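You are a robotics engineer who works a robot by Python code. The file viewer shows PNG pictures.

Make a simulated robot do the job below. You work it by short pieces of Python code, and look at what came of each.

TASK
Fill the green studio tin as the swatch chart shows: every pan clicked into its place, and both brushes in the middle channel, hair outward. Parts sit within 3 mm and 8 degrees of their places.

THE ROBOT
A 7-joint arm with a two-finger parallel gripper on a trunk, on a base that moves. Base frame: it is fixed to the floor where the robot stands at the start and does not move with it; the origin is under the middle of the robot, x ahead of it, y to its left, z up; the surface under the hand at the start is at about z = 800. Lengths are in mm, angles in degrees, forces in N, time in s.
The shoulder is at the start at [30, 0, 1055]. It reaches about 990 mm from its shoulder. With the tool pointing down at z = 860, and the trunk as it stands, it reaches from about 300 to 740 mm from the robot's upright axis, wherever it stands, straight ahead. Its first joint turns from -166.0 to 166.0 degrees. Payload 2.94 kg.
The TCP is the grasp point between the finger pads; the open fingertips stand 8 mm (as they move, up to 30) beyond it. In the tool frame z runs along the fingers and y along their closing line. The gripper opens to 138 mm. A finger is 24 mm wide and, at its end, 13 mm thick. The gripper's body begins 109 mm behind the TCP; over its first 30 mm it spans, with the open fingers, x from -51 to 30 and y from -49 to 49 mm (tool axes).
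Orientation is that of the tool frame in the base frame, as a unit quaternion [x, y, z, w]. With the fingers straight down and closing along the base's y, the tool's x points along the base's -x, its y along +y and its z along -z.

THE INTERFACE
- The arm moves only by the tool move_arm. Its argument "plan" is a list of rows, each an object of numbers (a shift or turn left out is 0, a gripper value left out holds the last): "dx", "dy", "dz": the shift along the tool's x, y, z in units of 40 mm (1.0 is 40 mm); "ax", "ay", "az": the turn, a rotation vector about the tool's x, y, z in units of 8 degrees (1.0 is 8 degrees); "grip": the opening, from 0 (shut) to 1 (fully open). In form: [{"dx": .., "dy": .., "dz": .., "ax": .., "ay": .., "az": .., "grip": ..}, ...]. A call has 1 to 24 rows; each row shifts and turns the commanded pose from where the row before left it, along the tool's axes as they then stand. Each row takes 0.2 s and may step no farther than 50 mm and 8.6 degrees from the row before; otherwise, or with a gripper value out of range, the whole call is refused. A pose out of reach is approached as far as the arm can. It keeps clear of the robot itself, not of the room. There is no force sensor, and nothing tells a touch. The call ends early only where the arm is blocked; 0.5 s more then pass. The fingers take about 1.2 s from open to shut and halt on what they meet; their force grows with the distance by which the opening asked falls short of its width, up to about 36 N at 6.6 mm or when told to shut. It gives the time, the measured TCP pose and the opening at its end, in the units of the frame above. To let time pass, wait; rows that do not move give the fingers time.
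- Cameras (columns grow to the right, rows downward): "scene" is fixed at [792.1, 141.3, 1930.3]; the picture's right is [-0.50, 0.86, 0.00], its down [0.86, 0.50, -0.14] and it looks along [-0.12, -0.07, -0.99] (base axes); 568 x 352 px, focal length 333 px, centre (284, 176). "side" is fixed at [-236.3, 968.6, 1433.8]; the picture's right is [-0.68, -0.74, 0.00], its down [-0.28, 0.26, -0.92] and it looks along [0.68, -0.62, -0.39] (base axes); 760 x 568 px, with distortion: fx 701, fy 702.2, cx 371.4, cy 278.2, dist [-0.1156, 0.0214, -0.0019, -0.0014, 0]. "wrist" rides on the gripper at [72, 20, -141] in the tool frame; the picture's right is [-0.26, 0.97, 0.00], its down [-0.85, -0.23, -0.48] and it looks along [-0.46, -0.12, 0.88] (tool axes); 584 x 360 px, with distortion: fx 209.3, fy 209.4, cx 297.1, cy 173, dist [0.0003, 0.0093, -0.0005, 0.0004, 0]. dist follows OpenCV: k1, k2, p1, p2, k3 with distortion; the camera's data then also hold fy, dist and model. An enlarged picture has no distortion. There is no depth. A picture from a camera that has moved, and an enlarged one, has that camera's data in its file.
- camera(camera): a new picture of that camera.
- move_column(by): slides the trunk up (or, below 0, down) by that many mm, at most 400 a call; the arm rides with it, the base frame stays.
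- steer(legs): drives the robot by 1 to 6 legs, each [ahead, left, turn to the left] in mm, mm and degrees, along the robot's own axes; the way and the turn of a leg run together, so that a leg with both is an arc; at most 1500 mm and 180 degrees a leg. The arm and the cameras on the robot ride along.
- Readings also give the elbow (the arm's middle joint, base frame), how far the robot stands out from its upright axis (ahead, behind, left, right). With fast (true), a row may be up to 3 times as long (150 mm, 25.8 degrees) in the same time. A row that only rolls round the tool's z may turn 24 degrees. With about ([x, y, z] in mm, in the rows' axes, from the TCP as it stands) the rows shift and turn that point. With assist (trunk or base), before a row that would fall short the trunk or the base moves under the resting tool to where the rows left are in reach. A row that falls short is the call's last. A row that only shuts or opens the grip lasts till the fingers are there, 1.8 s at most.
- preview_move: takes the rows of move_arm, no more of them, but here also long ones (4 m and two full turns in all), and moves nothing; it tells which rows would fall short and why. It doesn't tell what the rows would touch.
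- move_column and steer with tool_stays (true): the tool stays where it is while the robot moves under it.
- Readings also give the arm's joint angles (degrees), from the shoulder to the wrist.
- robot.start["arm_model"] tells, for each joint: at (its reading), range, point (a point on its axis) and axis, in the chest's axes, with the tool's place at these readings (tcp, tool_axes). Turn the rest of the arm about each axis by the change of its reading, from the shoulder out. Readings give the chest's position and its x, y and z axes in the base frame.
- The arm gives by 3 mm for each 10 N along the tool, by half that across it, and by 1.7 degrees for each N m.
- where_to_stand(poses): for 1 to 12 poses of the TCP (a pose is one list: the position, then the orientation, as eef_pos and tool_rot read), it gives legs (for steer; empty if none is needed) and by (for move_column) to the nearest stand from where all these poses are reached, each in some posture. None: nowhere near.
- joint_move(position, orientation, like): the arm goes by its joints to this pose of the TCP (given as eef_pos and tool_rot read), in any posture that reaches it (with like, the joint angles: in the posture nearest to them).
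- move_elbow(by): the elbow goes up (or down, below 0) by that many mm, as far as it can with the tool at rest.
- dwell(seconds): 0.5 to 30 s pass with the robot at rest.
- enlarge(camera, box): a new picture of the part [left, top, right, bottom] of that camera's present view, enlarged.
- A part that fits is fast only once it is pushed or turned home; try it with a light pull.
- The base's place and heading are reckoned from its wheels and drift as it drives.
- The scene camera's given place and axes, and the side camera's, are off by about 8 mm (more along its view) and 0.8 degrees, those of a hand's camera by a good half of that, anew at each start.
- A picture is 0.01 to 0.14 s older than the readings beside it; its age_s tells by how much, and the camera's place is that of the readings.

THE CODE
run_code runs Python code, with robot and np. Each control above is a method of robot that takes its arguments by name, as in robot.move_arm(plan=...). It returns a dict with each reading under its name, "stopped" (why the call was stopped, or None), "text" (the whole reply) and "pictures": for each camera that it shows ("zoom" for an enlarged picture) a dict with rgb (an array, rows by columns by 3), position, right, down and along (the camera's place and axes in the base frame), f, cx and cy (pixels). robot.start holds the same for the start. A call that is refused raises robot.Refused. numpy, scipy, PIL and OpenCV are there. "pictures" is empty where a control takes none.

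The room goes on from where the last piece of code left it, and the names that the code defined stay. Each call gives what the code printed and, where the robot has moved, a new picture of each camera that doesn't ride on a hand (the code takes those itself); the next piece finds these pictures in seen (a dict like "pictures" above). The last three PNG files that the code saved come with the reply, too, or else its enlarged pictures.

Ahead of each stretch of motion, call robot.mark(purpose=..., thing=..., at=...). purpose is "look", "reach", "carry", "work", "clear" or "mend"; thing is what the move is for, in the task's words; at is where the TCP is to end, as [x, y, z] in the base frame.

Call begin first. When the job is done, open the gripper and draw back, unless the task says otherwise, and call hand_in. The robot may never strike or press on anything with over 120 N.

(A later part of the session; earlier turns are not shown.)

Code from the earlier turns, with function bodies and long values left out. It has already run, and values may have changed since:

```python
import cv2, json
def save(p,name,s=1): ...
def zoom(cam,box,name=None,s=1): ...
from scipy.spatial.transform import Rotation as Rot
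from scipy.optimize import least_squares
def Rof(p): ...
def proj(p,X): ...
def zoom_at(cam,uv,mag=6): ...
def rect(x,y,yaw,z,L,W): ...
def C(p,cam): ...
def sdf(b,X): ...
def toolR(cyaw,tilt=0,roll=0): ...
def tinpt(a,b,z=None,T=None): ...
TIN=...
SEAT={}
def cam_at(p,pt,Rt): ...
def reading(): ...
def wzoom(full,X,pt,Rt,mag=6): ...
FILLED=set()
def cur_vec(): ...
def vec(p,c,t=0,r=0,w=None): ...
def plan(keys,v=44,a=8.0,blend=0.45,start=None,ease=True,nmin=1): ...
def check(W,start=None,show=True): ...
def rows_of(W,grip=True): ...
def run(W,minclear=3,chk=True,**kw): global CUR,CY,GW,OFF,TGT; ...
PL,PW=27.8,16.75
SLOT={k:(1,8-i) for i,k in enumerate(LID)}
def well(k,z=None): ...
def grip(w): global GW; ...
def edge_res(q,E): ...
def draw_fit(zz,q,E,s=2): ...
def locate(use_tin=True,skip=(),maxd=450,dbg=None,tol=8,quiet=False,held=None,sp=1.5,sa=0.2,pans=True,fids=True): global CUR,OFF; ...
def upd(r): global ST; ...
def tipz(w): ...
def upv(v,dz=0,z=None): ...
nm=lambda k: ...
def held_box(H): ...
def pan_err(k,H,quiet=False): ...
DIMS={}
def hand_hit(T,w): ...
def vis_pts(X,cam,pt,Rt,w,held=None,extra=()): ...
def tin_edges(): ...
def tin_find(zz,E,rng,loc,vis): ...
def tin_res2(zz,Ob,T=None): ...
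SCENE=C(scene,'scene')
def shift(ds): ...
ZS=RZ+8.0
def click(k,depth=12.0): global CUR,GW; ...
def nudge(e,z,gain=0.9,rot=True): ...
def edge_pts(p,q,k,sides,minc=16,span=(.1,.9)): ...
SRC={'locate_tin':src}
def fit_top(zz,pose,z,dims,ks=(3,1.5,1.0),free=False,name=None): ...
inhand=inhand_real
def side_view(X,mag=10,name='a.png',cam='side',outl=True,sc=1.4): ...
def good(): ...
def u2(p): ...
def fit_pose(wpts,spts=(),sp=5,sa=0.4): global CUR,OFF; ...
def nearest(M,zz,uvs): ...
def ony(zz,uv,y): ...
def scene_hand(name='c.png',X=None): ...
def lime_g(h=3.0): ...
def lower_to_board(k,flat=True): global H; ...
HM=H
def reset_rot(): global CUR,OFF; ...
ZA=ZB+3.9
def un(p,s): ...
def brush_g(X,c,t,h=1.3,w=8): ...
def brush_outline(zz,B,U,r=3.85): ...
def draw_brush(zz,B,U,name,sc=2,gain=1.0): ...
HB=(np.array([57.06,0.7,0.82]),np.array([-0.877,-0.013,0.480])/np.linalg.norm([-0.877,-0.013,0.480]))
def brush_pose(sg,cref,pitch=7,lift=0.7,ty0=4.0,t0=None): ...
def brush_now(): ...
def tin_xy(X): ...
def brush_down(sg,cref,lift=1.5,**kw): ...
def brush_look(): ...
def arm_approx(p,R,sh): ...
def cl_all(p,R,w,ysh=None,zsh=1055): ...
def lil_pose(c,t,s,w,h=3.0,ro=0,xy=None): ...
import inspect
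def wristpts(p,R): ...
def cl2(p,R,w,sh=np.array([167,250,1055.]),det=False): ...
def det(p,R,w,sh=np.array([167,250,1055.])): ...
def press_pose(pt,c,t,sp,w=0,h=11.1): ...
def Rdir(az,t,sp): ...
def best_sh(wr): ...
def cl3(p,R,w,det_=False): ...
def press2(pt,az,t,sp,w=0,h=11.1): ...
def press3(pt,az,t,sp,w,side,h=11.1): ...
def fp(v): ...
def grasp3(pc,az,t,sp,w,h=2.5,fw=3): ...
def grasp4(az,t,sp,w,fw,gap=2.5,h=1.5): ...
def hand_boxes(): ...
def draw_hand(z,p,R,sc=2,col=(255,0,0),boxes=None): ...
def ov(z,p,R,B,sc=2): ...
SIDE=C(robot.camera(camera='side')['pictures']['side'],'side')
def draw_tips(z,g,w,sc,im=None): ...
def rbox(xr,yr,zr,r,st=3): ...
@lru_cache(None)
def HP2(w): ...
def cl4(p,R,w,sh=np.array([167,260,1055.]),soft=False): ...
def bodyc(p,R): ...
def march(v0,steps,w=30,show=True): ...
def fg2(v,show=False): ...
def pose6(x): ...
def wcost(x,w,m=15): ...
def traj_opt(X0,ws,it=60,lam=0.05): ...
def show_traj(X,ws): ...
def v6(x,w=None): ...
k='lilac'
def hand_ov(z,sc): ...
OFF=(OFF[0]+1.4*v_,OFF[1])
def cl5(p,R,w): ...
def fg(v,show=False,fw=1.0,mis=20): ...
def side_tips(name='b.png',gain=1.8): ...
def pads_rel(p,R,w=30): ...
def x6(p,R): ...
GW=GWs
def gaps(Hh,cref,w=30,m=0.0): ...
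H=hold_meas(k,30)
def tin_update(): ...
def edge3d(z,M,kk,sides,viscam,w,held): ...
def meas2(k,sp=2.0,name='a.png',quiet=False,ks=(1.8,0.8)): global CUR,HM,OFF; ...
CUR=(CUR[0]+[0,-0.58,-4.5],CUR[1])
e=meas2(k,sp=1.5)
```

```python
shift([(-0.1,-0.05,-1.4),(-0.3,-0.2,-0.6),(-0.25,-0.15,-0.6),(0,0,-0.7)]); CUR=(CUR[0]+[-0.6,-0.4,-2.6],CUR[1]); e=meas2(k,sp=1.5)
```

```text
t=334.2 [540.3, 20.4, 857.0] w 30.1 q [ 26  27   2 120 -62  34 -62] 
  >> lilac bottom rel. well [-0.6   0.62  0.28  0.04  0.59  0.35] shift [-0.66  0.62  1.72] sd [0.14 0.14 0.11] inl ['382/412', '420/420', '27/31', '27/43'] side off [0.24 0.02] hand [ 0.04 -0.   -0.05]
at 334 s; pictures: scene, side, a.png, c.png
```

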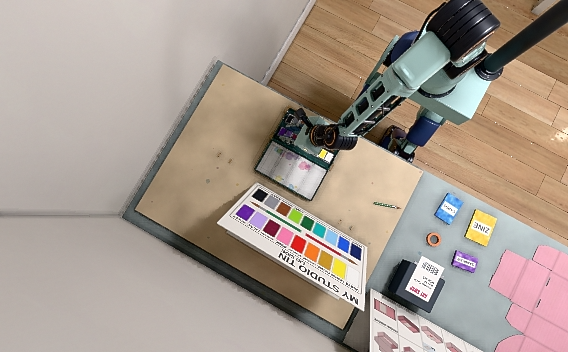

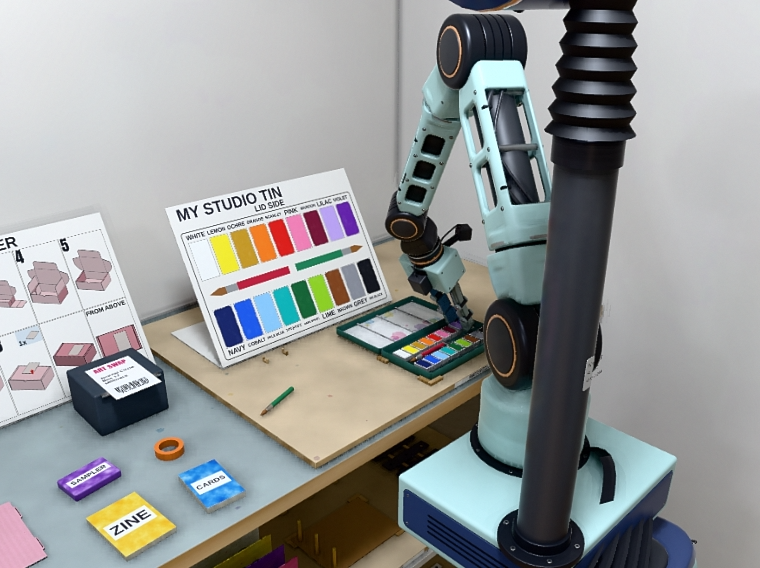

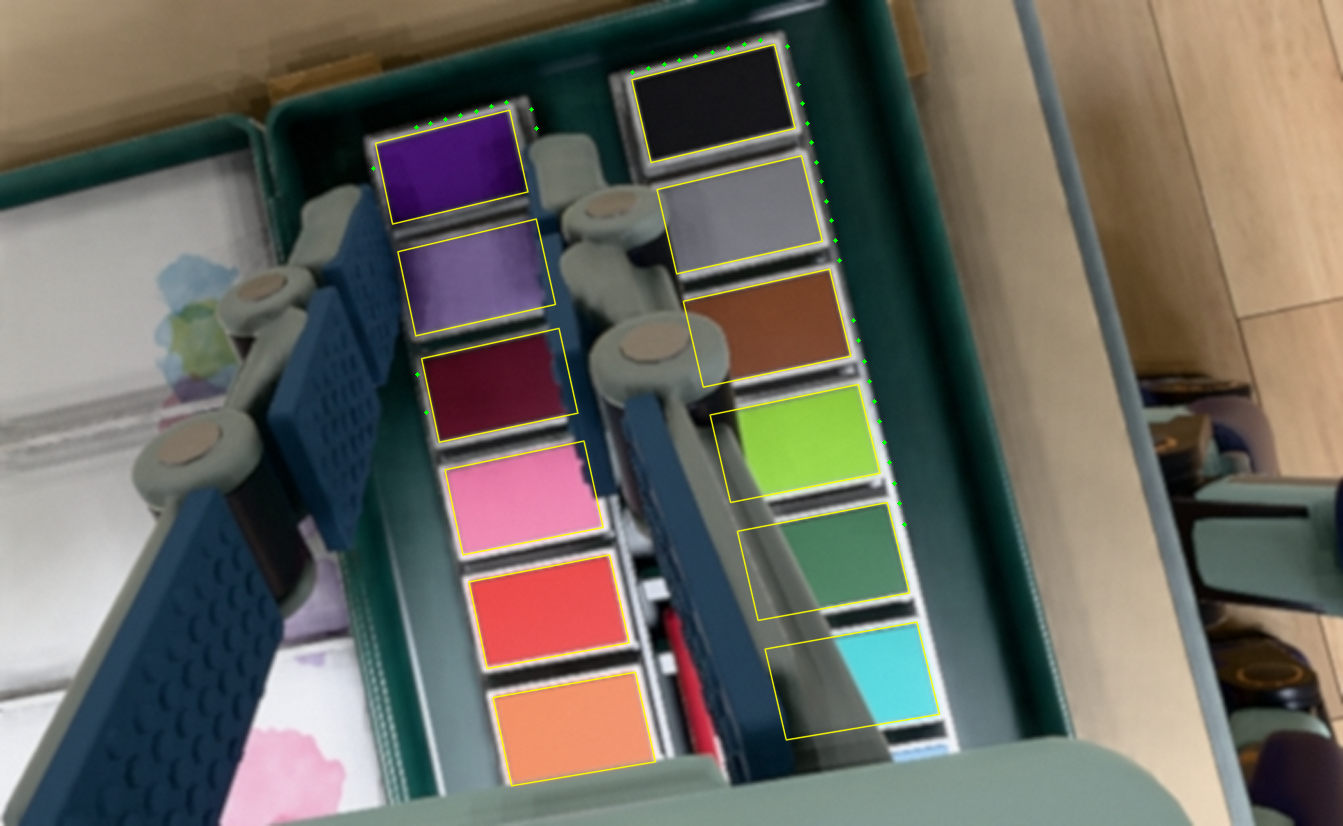

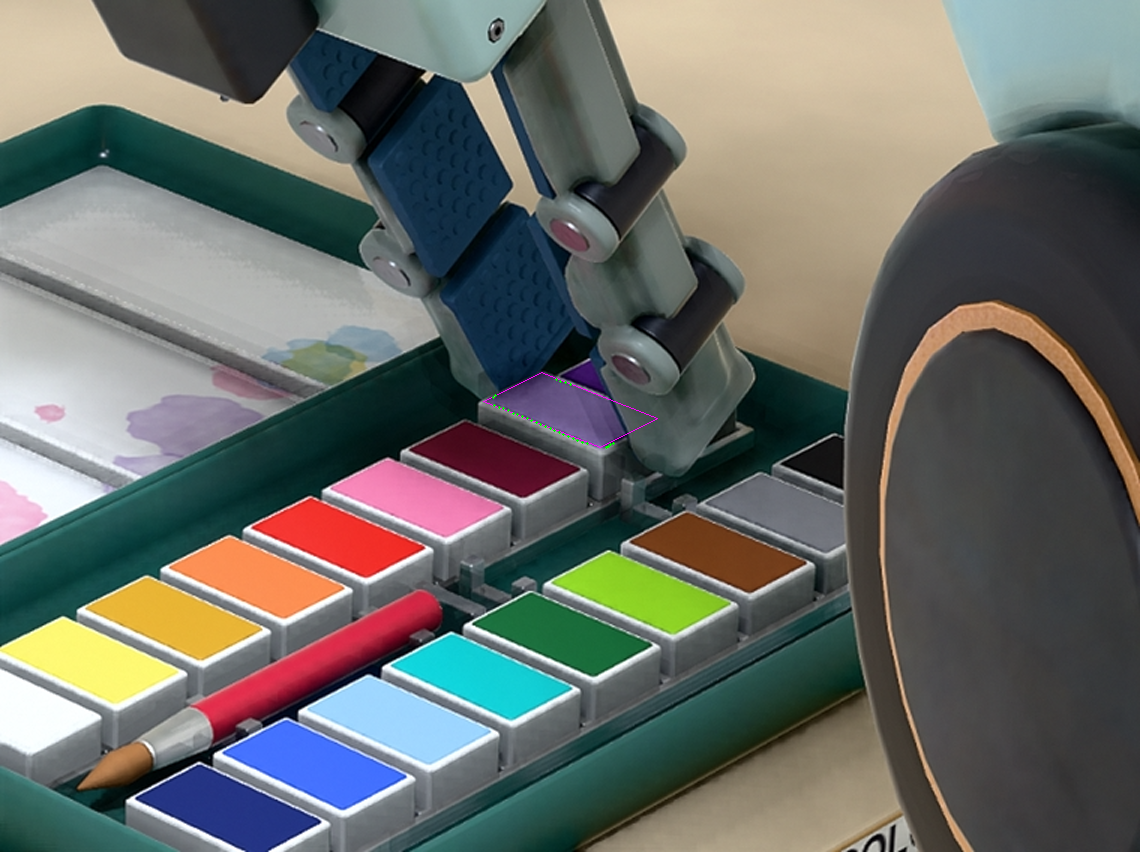

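```python
shift([(0.3,-0.3,1.2),(0.3,-0.35,0),(0.15,-0.25,-0.5),(0,0,-0.8)]); CUR=(CUR[0]+[0.6,-0.7,-1.5],CUR[1]); e=meas2(k,sp=1.5)
```

```text
t=335.2 [540.9, 20.2, 854.7] w 30.1 q [ 26  27   2 120 -62  34 -62] 
  >> lilac bottom rel. well [-0.38  0.46 -2.02  0.03  0.65  0.41] shift [-0.34  0.57 -0.8 ] sd [0.13 0.14 0.11] inl ['394/414', '420/420', '26/32', '24/43'] side off [0.24 0.03] hand [ 0.04  0.   -0.05]
at 335 s; pictures: scene, side, a.png, c.png
```

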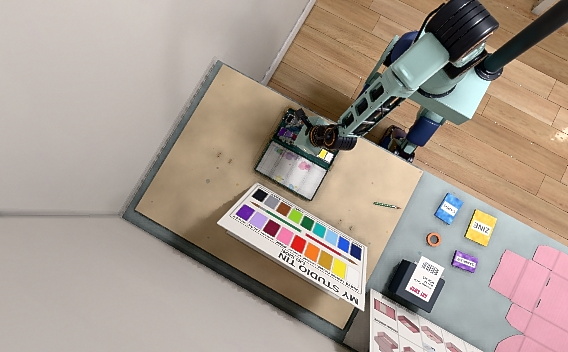

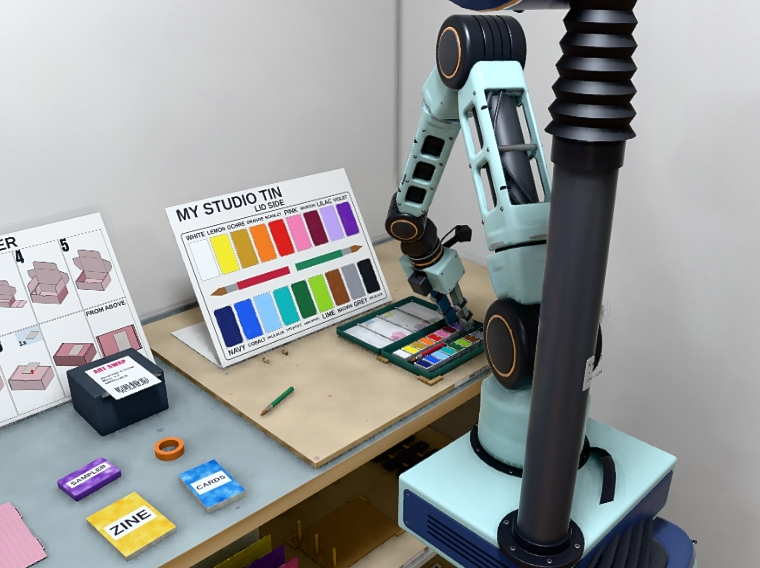

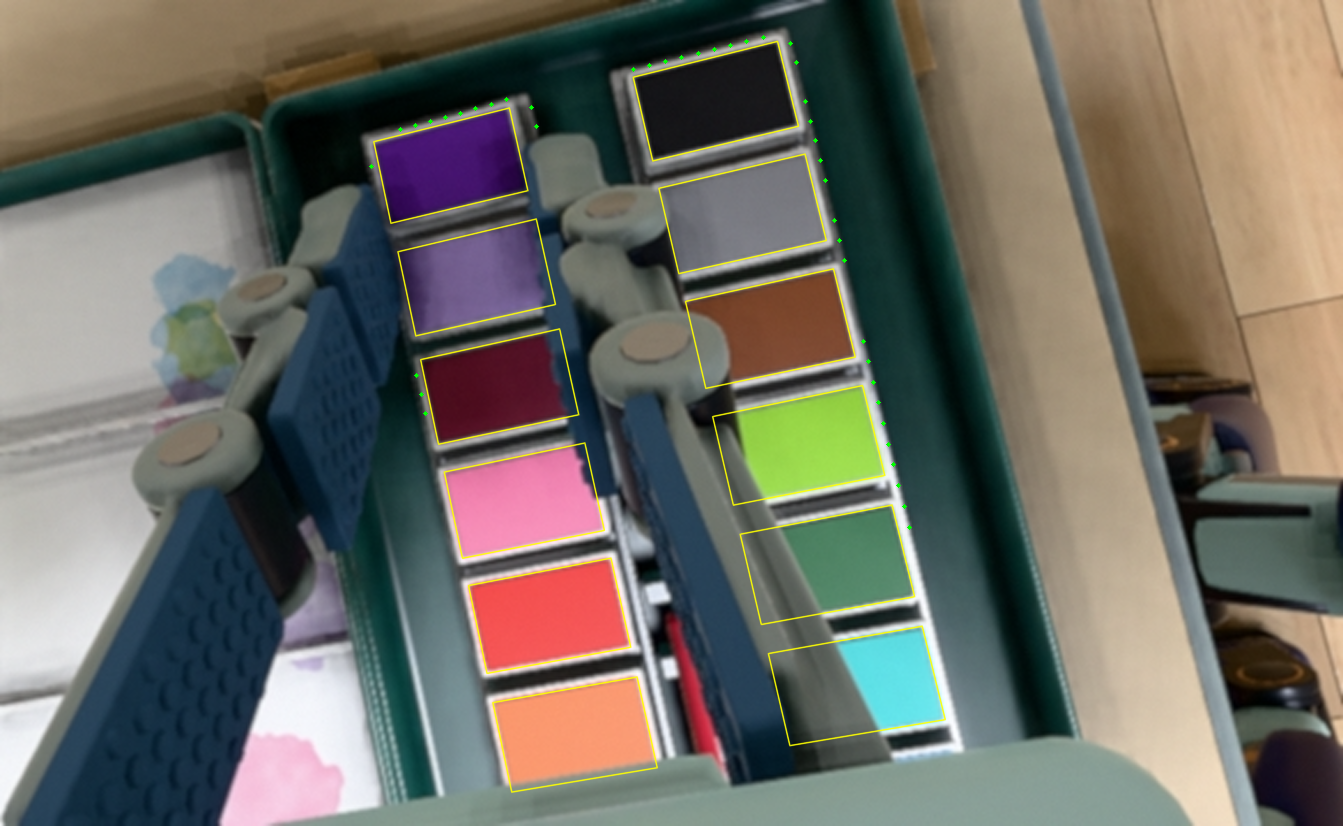

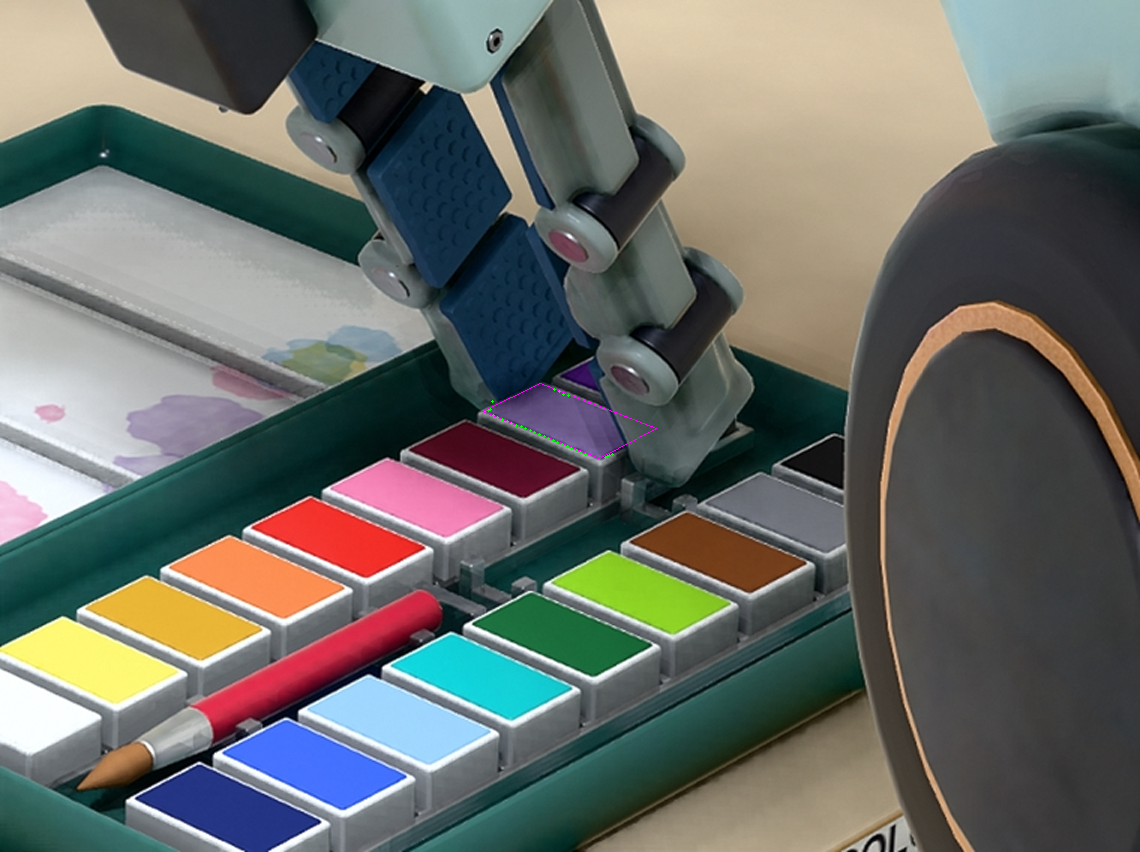

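```python
robot.mark(purpose='clear',thing=nm(k),at=list(CUR[0]+[0,0,11]))
grip(35); shift([(0,0,5),(0,0,6)]); CUR=(CUR[0]+[0,0,11],CUR[1])
FILLED.add(SLOT[k]); SEAT[k]=(np.r_[well(k)[:2],TIN['yaw']],ZS)
zs_=side_view(well(k,ZS),mag=9,name='c.png'); ps_=fit_top(zs_,SEAT[k][0],ZS,np.array([PL,PW]),name=None); print('side',ps_-SEAT[k][0])
full=cam_at(reading()[0],*CUR); pw_=fit_top(wzoom(full,well(k,ZS),*CUR),SEAT[k][0],ZS,np.array([PL,PW]),name='a.png'); print('wrist',pw_-SEAT[k][0])
assert np.abs(ps_-SEAT[k][0])[:2].max()<1.3 and np.abs(pw_-SEAT[k][0])[:2].max()<2
CUR=(CUR[0]+np.r_[(ps_-pw_)[:2]*0.7,0],CUR[1])
click(k,11)
```

```text
t=335.7 [540.6, 20.2, 854.7] w 34.8 q [ 25  27   2 120 -62  34 -62] 
t=336.6 [540.6, 21.3, 867.2] w 34.8 q [ 26  26   3 120 -60  35 -64] 
  fit [540.12  14.7    1.08  27.74  20.5 ] inl [21 19 16 19]
side [-0.82 -1.31 -0.09]
  fit [540.87  15.15   1.34  27.82  19.88] inl [21 19 21 19]
wrist [-0.07 -0.85  0.17]
Traceback (most recent call last):
  File "code238", line 7, in <module>
    assert np.abs(ps_-SEAT[k][0])[:2].max()<1.3 and np.abs(pw_-SEAT[k][0])[:2].max()<2
           ^^^^^^^^^^^^^^^^^^^^^^^^^^^^^^^^^^^^^^^^^^^^^^^^^^^^^^^^^^^^^^^^^^^^^^^^^^^
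AssertionError
at 337 s; pictures: scene, side, c.png, a.png
```

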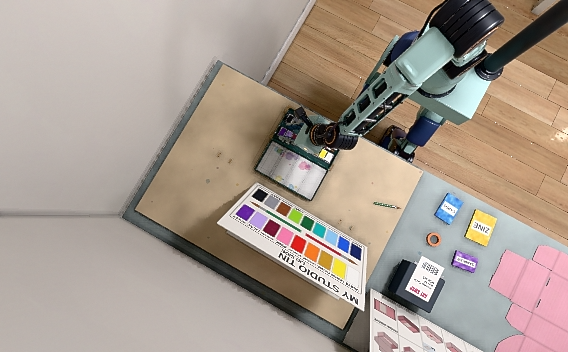

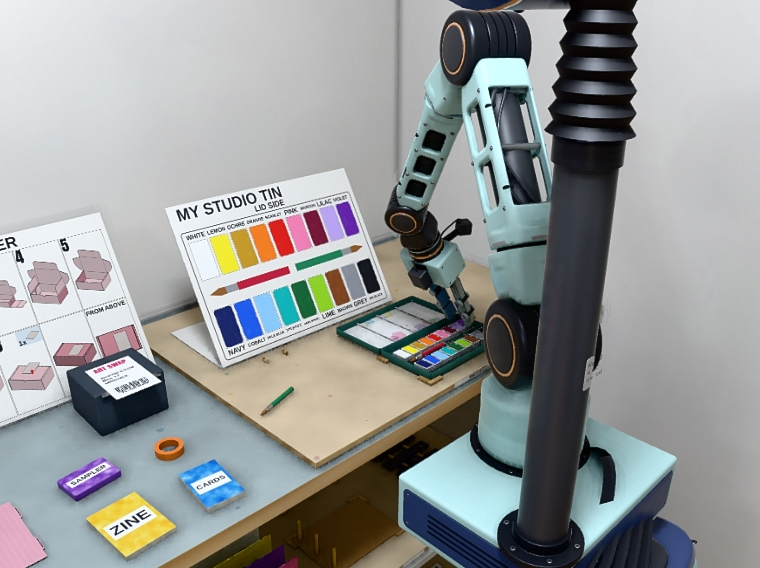

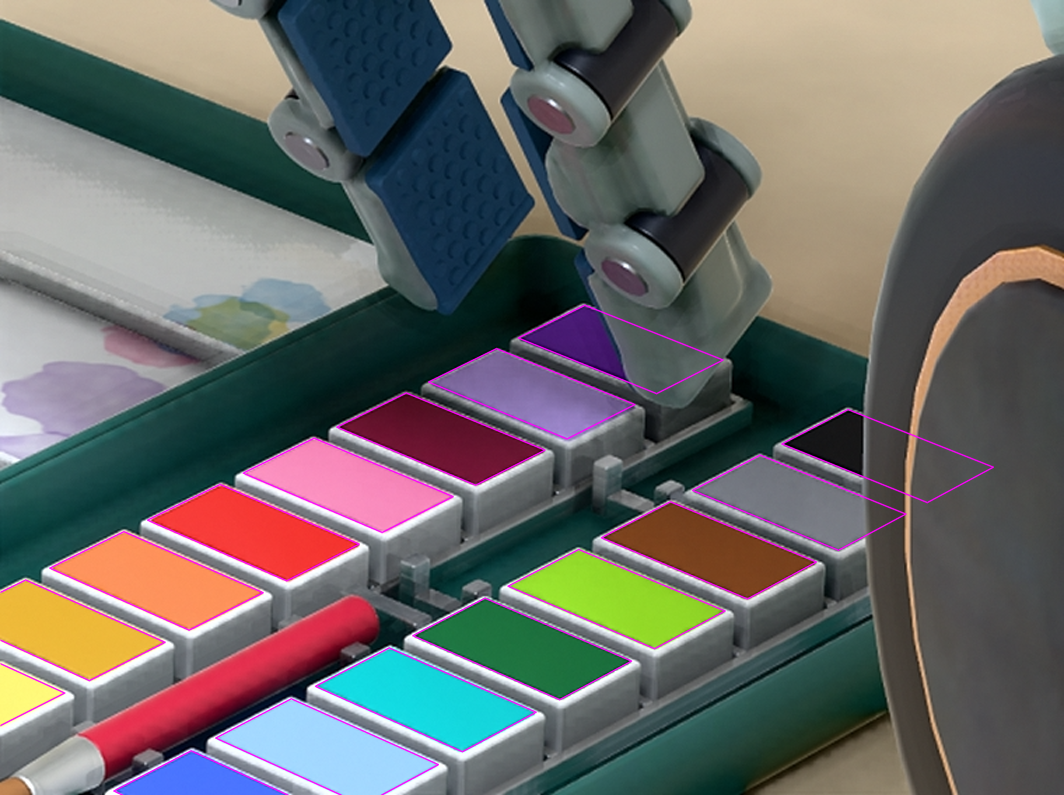

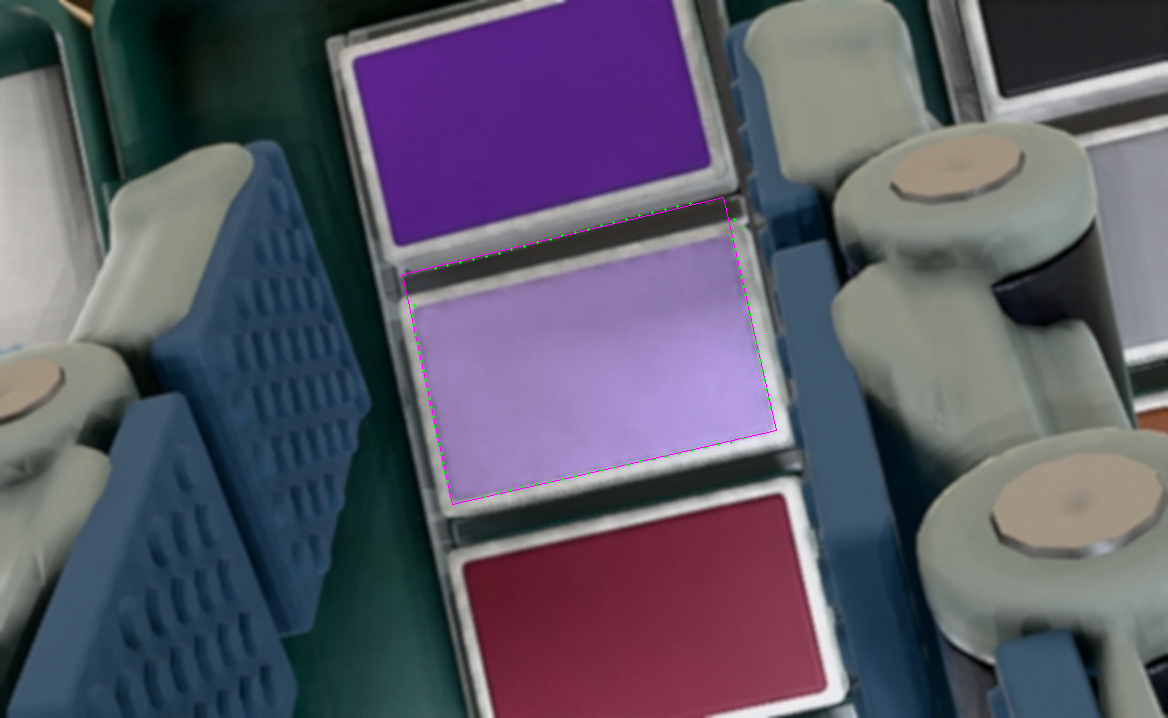

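```python
click(k,11)
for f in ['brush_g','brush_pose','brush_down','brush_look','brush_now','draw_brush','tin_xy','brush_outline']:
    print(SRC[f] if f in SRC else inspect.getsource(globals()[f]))
print(ZA,HB)
```

```text
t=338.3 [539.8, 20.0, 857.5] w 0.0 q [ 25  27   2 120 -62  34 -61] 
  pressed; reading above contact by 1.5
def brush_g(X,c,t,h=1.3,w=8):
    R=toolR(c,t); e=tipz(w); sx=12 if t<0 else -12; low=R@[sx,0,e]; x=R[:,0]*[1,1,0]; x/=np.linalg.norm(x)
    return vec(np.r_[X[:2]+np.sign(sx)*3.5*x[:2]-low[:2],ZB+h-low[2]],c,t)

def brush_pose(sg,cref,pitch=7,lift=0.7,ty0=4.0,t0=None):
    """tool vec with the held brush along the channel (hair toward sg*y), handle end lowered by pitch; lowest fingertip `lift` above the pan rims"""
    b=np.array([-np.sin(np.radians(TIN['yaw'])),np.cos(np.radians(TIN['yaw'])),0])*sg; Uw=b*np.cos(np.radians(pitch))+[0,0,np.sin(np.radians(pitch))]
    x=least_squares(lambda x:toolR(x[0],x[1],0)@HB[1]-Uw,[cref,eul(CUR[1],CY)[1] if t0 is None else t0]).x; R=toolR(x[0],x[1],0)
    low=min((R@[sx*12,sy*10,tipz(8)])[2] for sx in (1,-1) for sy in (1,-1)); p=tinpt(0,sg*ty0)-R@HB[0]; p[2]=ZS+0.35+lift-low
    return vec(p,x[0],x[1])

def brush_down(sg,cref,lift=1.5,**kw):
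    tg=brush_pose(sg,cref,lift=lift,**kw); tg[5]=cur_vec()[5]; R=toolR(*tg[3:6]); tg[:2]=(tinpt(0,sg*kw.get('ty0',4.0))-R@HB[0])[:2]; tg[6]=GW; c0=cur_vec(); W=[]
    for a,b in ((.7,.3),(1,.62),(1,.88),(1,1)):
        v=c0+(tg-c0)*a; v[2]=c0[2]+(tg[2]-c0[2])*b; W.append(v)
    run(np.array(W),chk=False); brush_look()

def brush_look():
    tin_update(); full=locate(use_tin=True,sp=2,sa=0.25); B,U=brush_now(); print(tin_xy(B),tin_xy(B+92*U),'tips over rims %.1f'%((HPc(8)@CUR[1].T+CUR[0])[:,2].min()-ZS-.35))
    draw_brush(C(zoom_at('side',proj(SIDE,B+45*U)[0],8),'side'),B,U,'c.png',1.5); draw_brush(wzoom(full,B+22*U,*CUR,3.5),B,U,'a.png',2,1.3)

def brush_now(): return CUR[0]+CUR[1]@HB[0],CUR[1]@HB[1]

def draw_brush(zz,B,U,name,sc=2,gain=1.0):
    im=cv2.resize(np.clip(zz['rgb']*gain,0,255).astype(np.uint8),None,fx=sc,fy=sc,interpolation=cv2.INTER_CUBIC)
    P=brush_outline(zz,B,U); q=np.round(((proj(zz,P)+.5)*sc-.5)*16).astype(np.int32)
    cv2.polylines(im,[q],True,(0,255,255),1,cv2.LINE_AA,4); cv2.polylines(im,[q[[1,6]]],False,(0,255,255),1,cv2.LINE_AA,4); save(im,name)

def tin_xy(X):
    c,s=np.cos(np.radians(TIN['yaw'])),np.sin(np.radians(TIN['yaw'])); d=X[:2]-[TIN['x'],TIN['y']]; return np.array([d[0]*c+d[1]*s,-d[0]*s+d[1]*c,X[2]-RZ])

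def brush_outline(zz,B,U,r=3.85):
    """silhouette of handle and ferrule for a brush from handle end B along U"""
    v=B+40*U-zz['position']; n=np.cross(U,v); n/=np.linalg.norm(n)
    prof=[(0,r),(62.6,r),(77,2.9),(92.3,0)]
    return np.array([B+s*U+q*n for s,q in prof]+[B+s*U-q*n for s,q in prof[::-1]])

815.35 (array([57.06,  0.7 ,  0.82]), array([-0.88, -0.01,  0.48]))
at 338 s; pictures: scene, side
```

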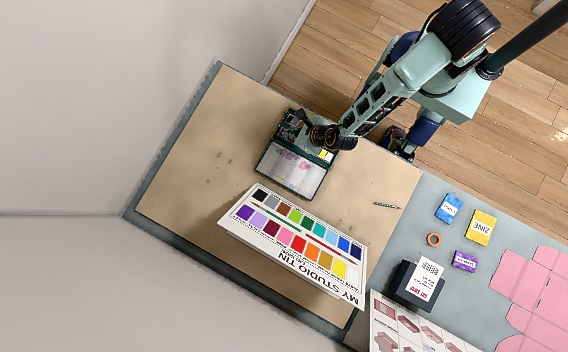

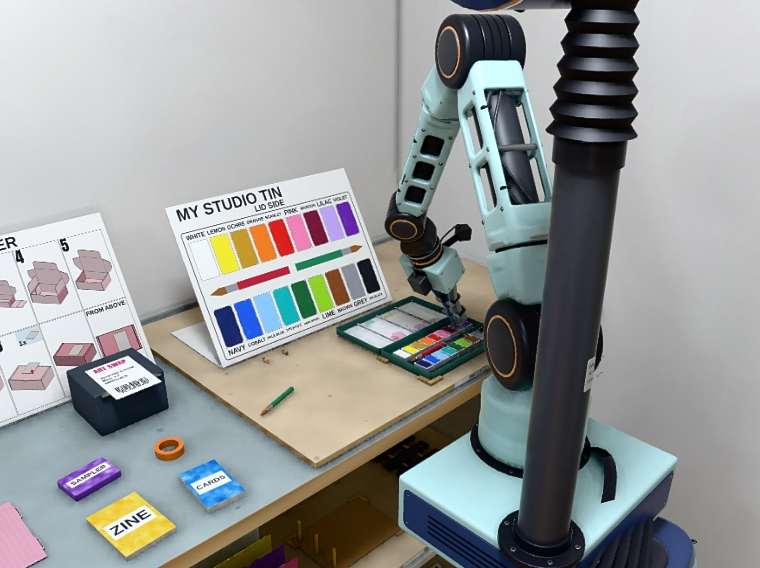

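```python
k='green brush'
B0=np.array([595.7,375.4,ZA]); T0=np.array([564.8,463.3,ZA]); U0=(T0-B0)/np.linalg.norm(T0-B0); print(np.linalg.norm(T0-B0),np.degrees(np.arctan2(U0[1],U0[0])))
draw_brush(C(zoom_at('scene',proj(SCENE,B0+46*U0)[0],10),'scene'),B0,U0,'a.png',2); draw_brush(C(zoom_at('side',proj(SIDE,B0+46*U0)[0],9),'side'),B0,U0,'b.png',1.5)
cb=np.degrees(np.arctan2(U0[1],U0[0]))+90
g=brush_g(B0+50*U0,cb,-28.3); print(g); R=toolR(*g[3:6]); print(R.T@(B0-g[:3]),R.T@U0)
st=upv(cur_vec(),20); keys=[vec((543,70,895),183,24,0,22),vec((565,270,900),192,-8),vec((580,390,880),198,-25),upv(g,15)]
W=np.vstack([upv(cur_vec(),9),st,plan(keys,start=st)]); print(len(W)); check(W)
print(robot.preview_move(plan=rows_of(W))['text'])
```

```text
93.17306477732721 109.36840234958608
[581.24 416.54 843.43 199.37 -28.3    0.      nan]
[51.71 -0.    4.05] [-0.88  0.    0.47]
13
check rows 13 {} low 819.9 ik 0.0 d 412..465 q [  35.   38.   39.  110.    5.   50. -113.]
every row is in reach
at 338 s; pictures: scene, side, a.png, b.png
```

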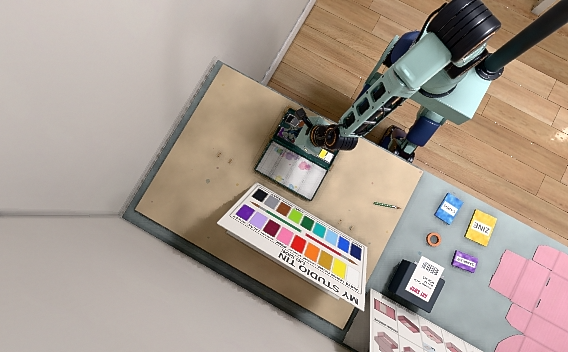

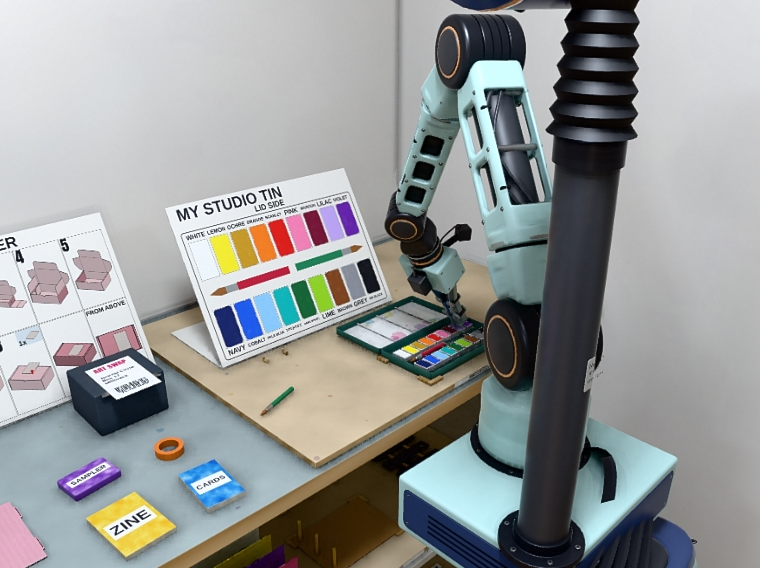

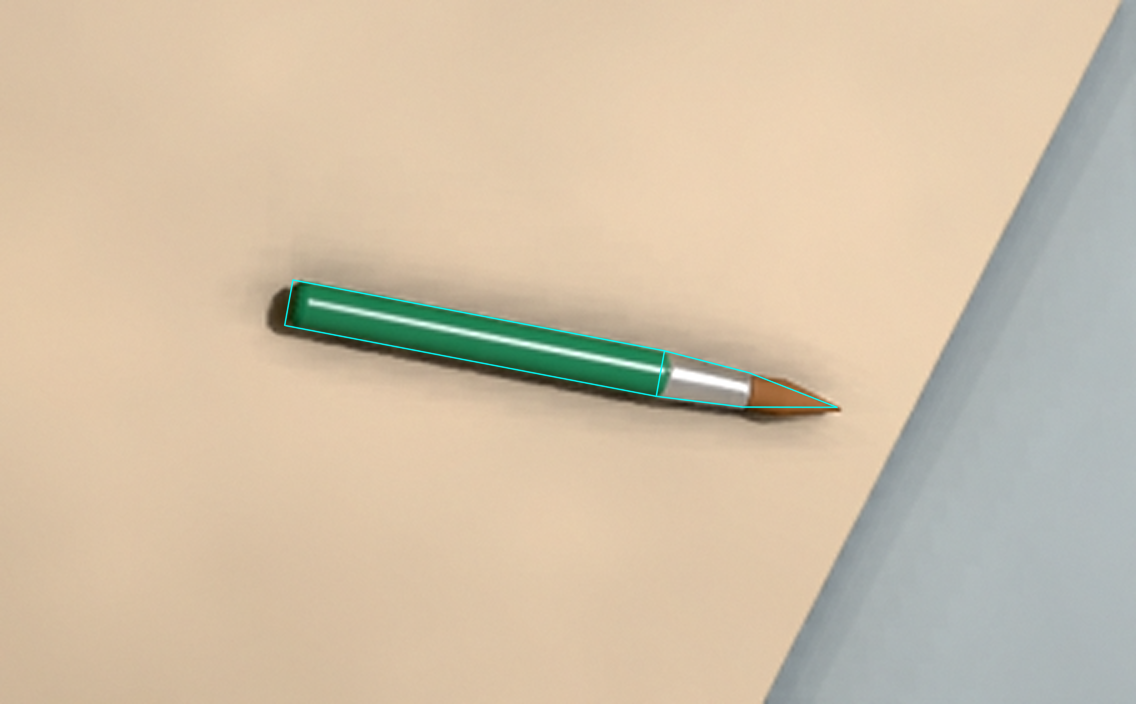

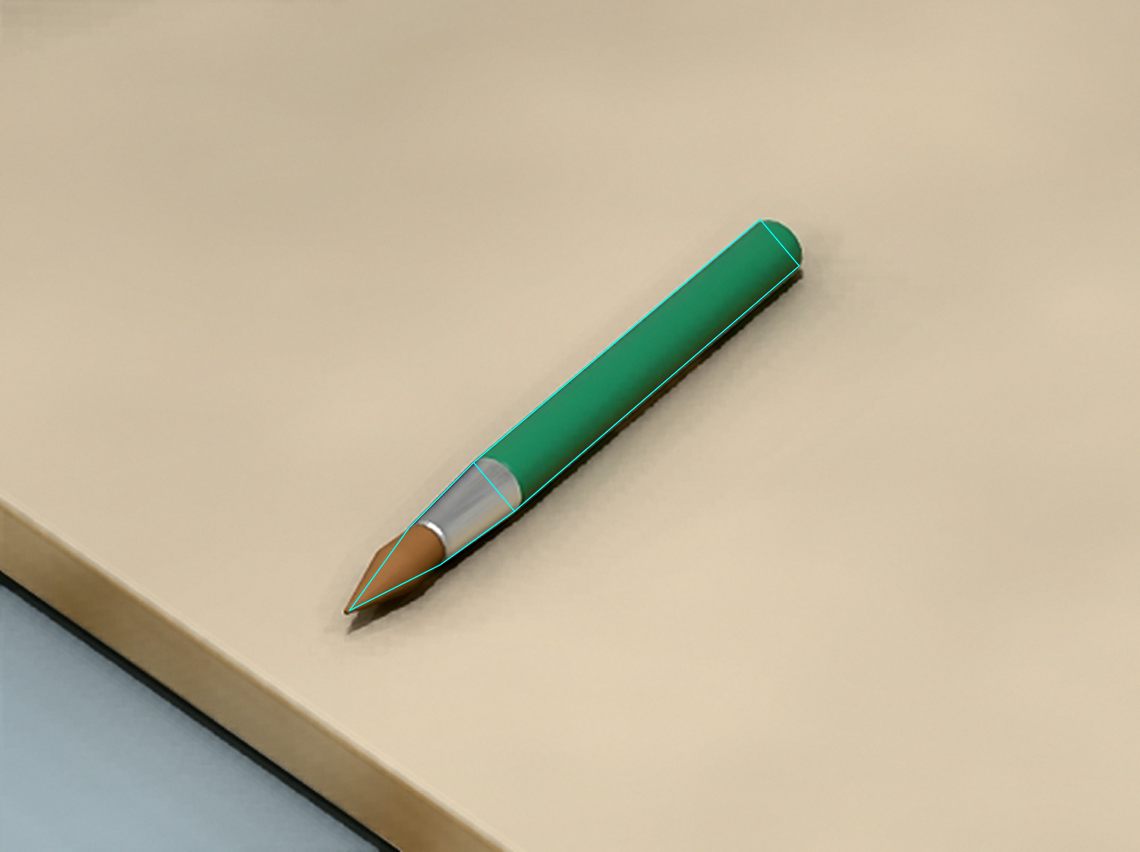

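```python
g=brush_g(B0+54*U0,cb,-28.3); robot.mark(purpose='reach',thing='green brush',at=list(g[:3]))
keys[-1]=upv(g,15); W=np.vstack([upv(cur_vec(),9),st,plan(keys,start=st)])
run(W,minclear=20)
full=locate(use_tin=False,sp=4,sa=0.3); save(full,'b.png',1.6)
draw_brush(wzoom(full,B0+35*U0,*CUR,3.2),B0,U0,'a.png',2,1.2); side_tips('c.png',1.1)
```

```text
check rows 13 {} low 819.9 ik 0.0 d 412..463 q [  35.   38.   40.  110.    5.   49. -113.]
t=341.3 [582.9, 419.7, 864.9] w 20.9 q [  34   37   39  110    6   50 -114] 
  reading-target [ 1.78  0.69  0.2   0.25  0.26 -0.05]
  located [580.65 423.03 858.73] [199.34 -28.31   0.  ] shift [0.74 2.72 0.3 ] sd [2.96 1.35 2.68] [] fid 1 tin [] rms 0.02
at 341 s; pictures: scene, side, b.png, a.png, c.png
```

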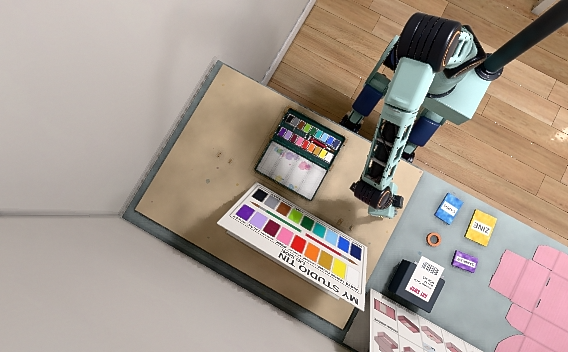

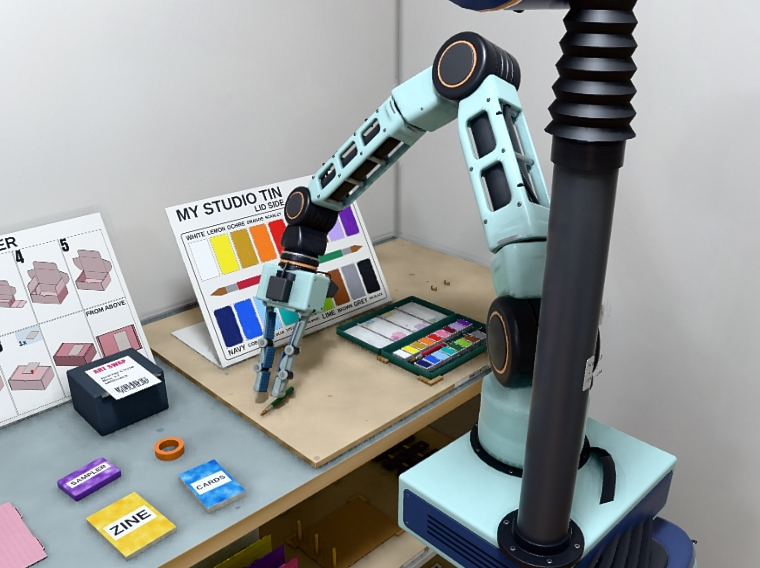

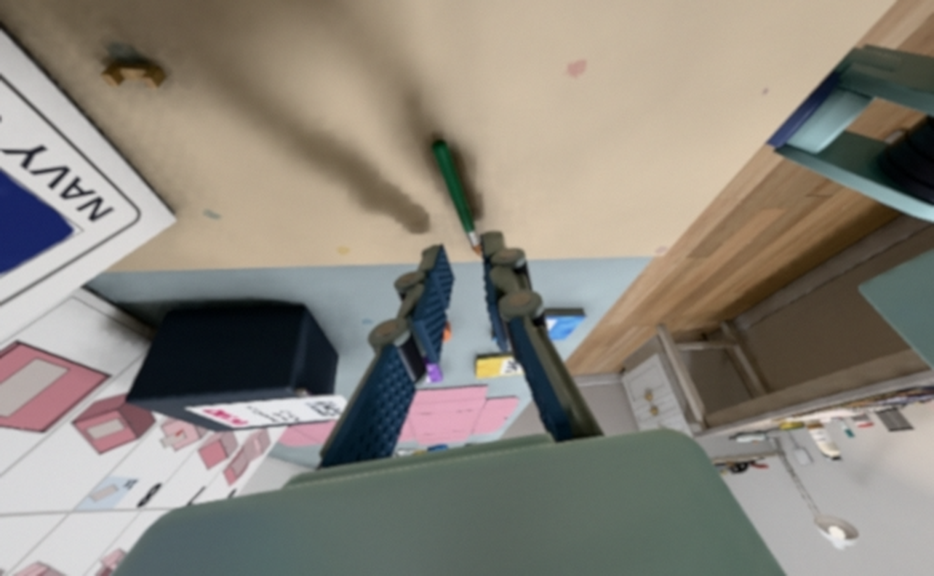

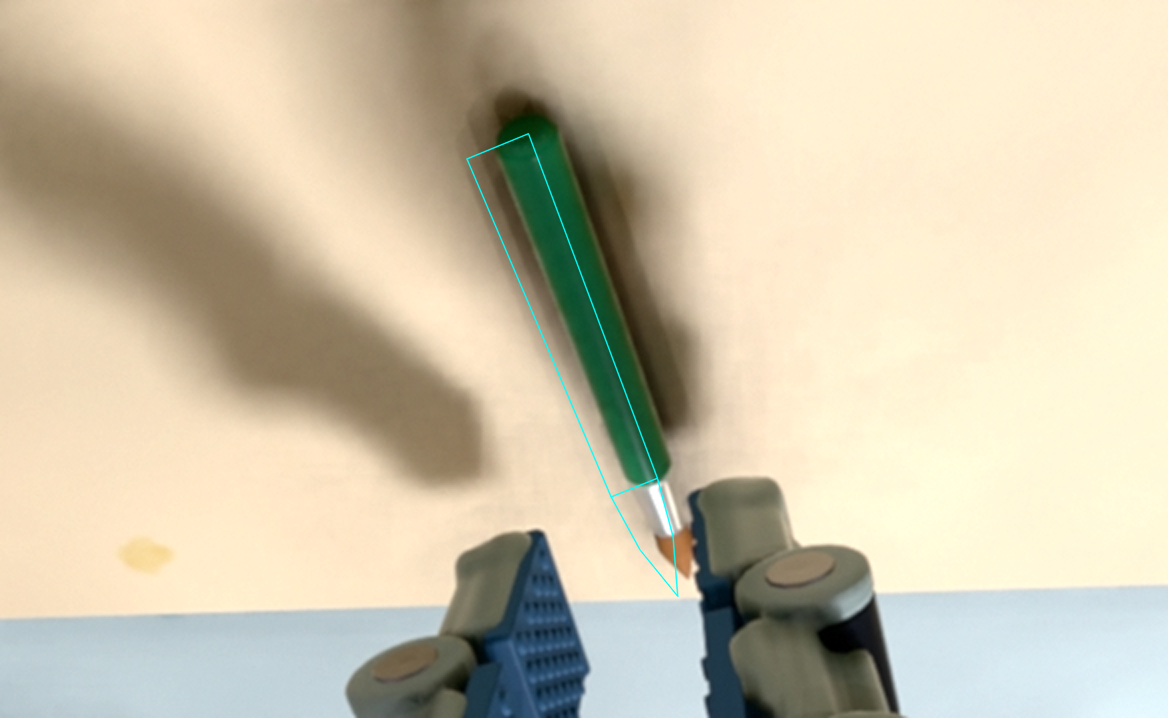

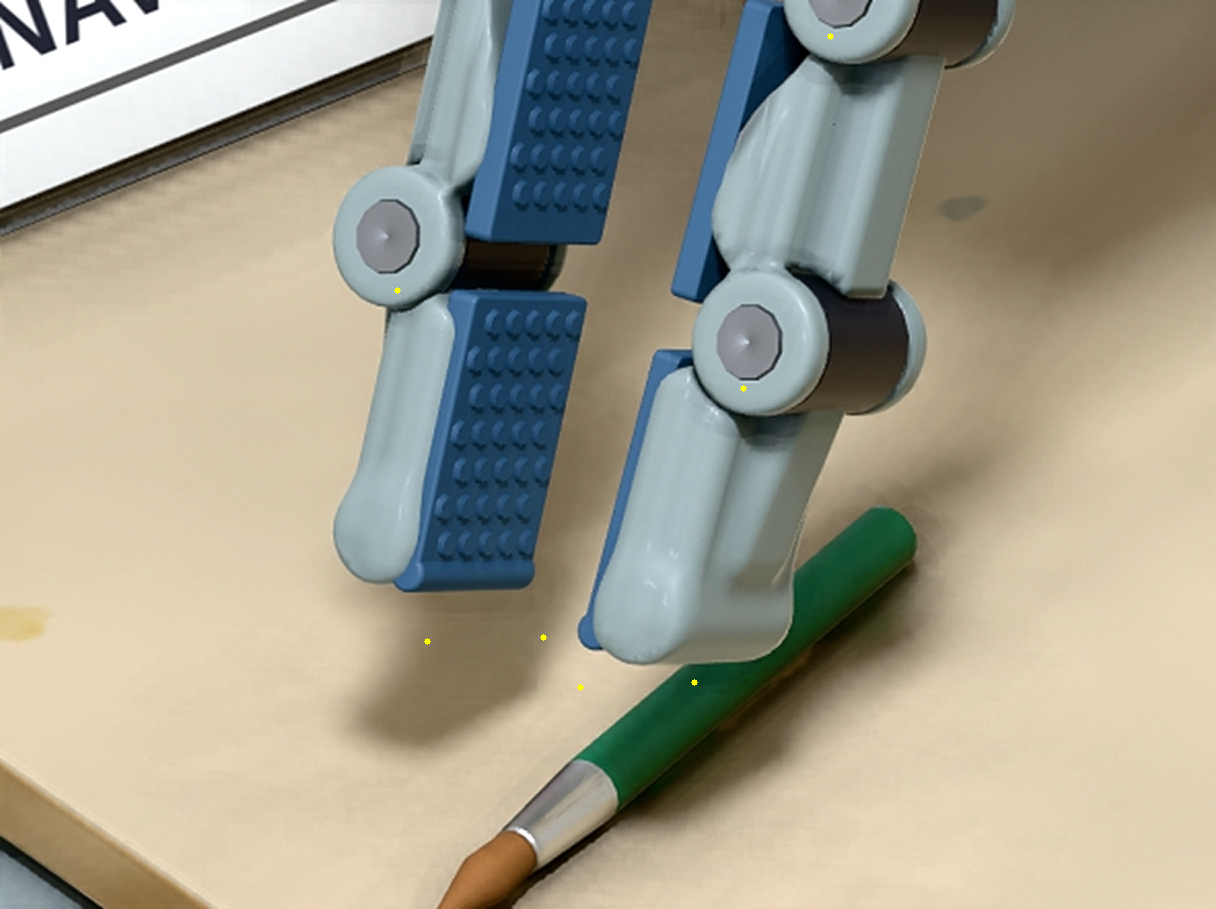

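```python
zw=wzoom(full,B0+35*U0,*CUR,3.2); zs2=C(zoom_at('side',proj(SIDE,CUR[0]+CUR[1]@[0,0,5])[0],9),'side')
un2=lambda q,s:(np.array(q,float)+.5)/s-.5
e_=tipz(20.9)
fit_pose([(B0,zw,un2((529,137),2),0.4),(B0+63.3*U0,zw,un2((647,468),2),1.0),(T0,zw,un2((689,578),2),0.5)],[(np.array([-13.6,0,e_-37]),zs2,un2((569,289),1.6),0.3)],sp=6,sa=0.3)
full=cam_at(reading()[0],*CUR); draw_brush(wzoom(full,B0+35*U0,*CUR,3.2),B0,U0,'a.png',2,1.0); side_tips('c.png',1.0); print(g[:6]-cur_vec()[:6])
```

```text
pose [583.57 421.1  863.3 ] [199.83 -28.6    0.36] shift [ 2.92 -1.93  4.56  0.38 -0.2   0.32] sd [0.3  0.26 0.31 0.27 0.26 0.23] res [-1.6 -0.3  0.5  1.1  0.4  1.6 -1.  -0.8]
[ -3.66  -0.79 -19.86  -0.47   0.3   -0.36]
at 341 s; pictures: a.png, c.png
```

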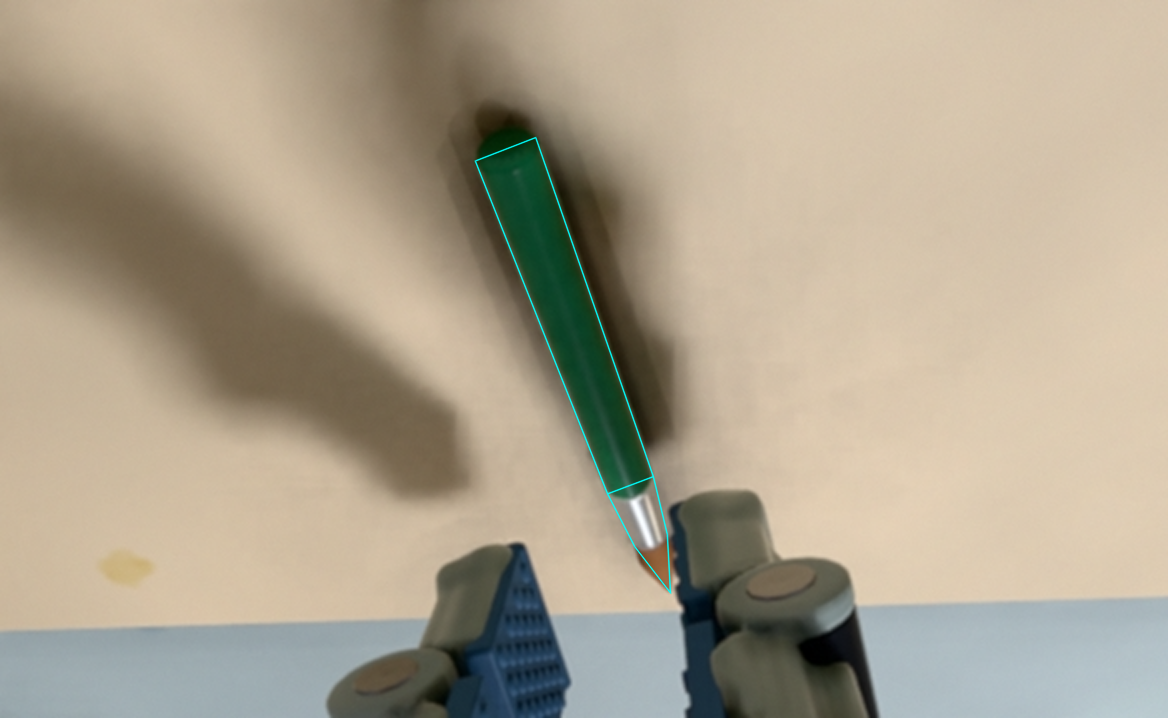

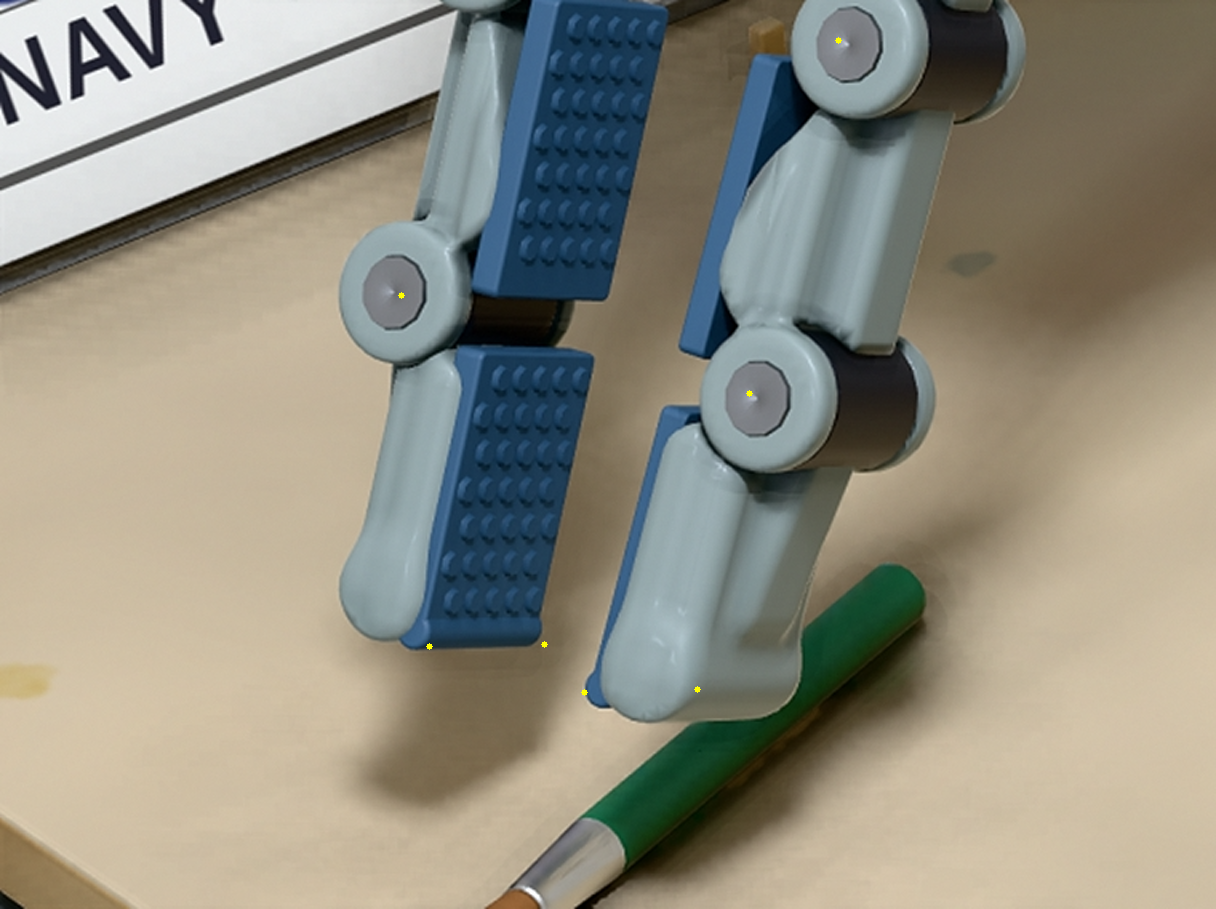

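```python
c0=cur_vec(); g2=upv(g,0.6); g2[3:6]=c0[3:6]; g2[6]=GW
W=[]
for a,b in ((.8,.35),(1,.7),(1,.92),(1,1)):
    v=c0+(g2-c0)*a; v[2]=c0[2]+(g2[2]-c0[2])*b; W.append(v)
run(np.array(W),chk=False)
full=cam_at(reading()[0],*CUR); zw=wzoom(full,B0+35*U0,*CUR,3.2); draw_brush(zw,B0,U0,'a.png',2,1.2); side_tips('c.png',1.0)
```

```text
t=342.5 [578.6, 419.4, 845.9] w 20.9 q [  34   39   38  111    6   47 -115] 
  reading-target [-0.35 -3.13  1.81 -0.13 -0.5  -0.04]
at 342 s; pictures: scene, side, a.png, c.png
```

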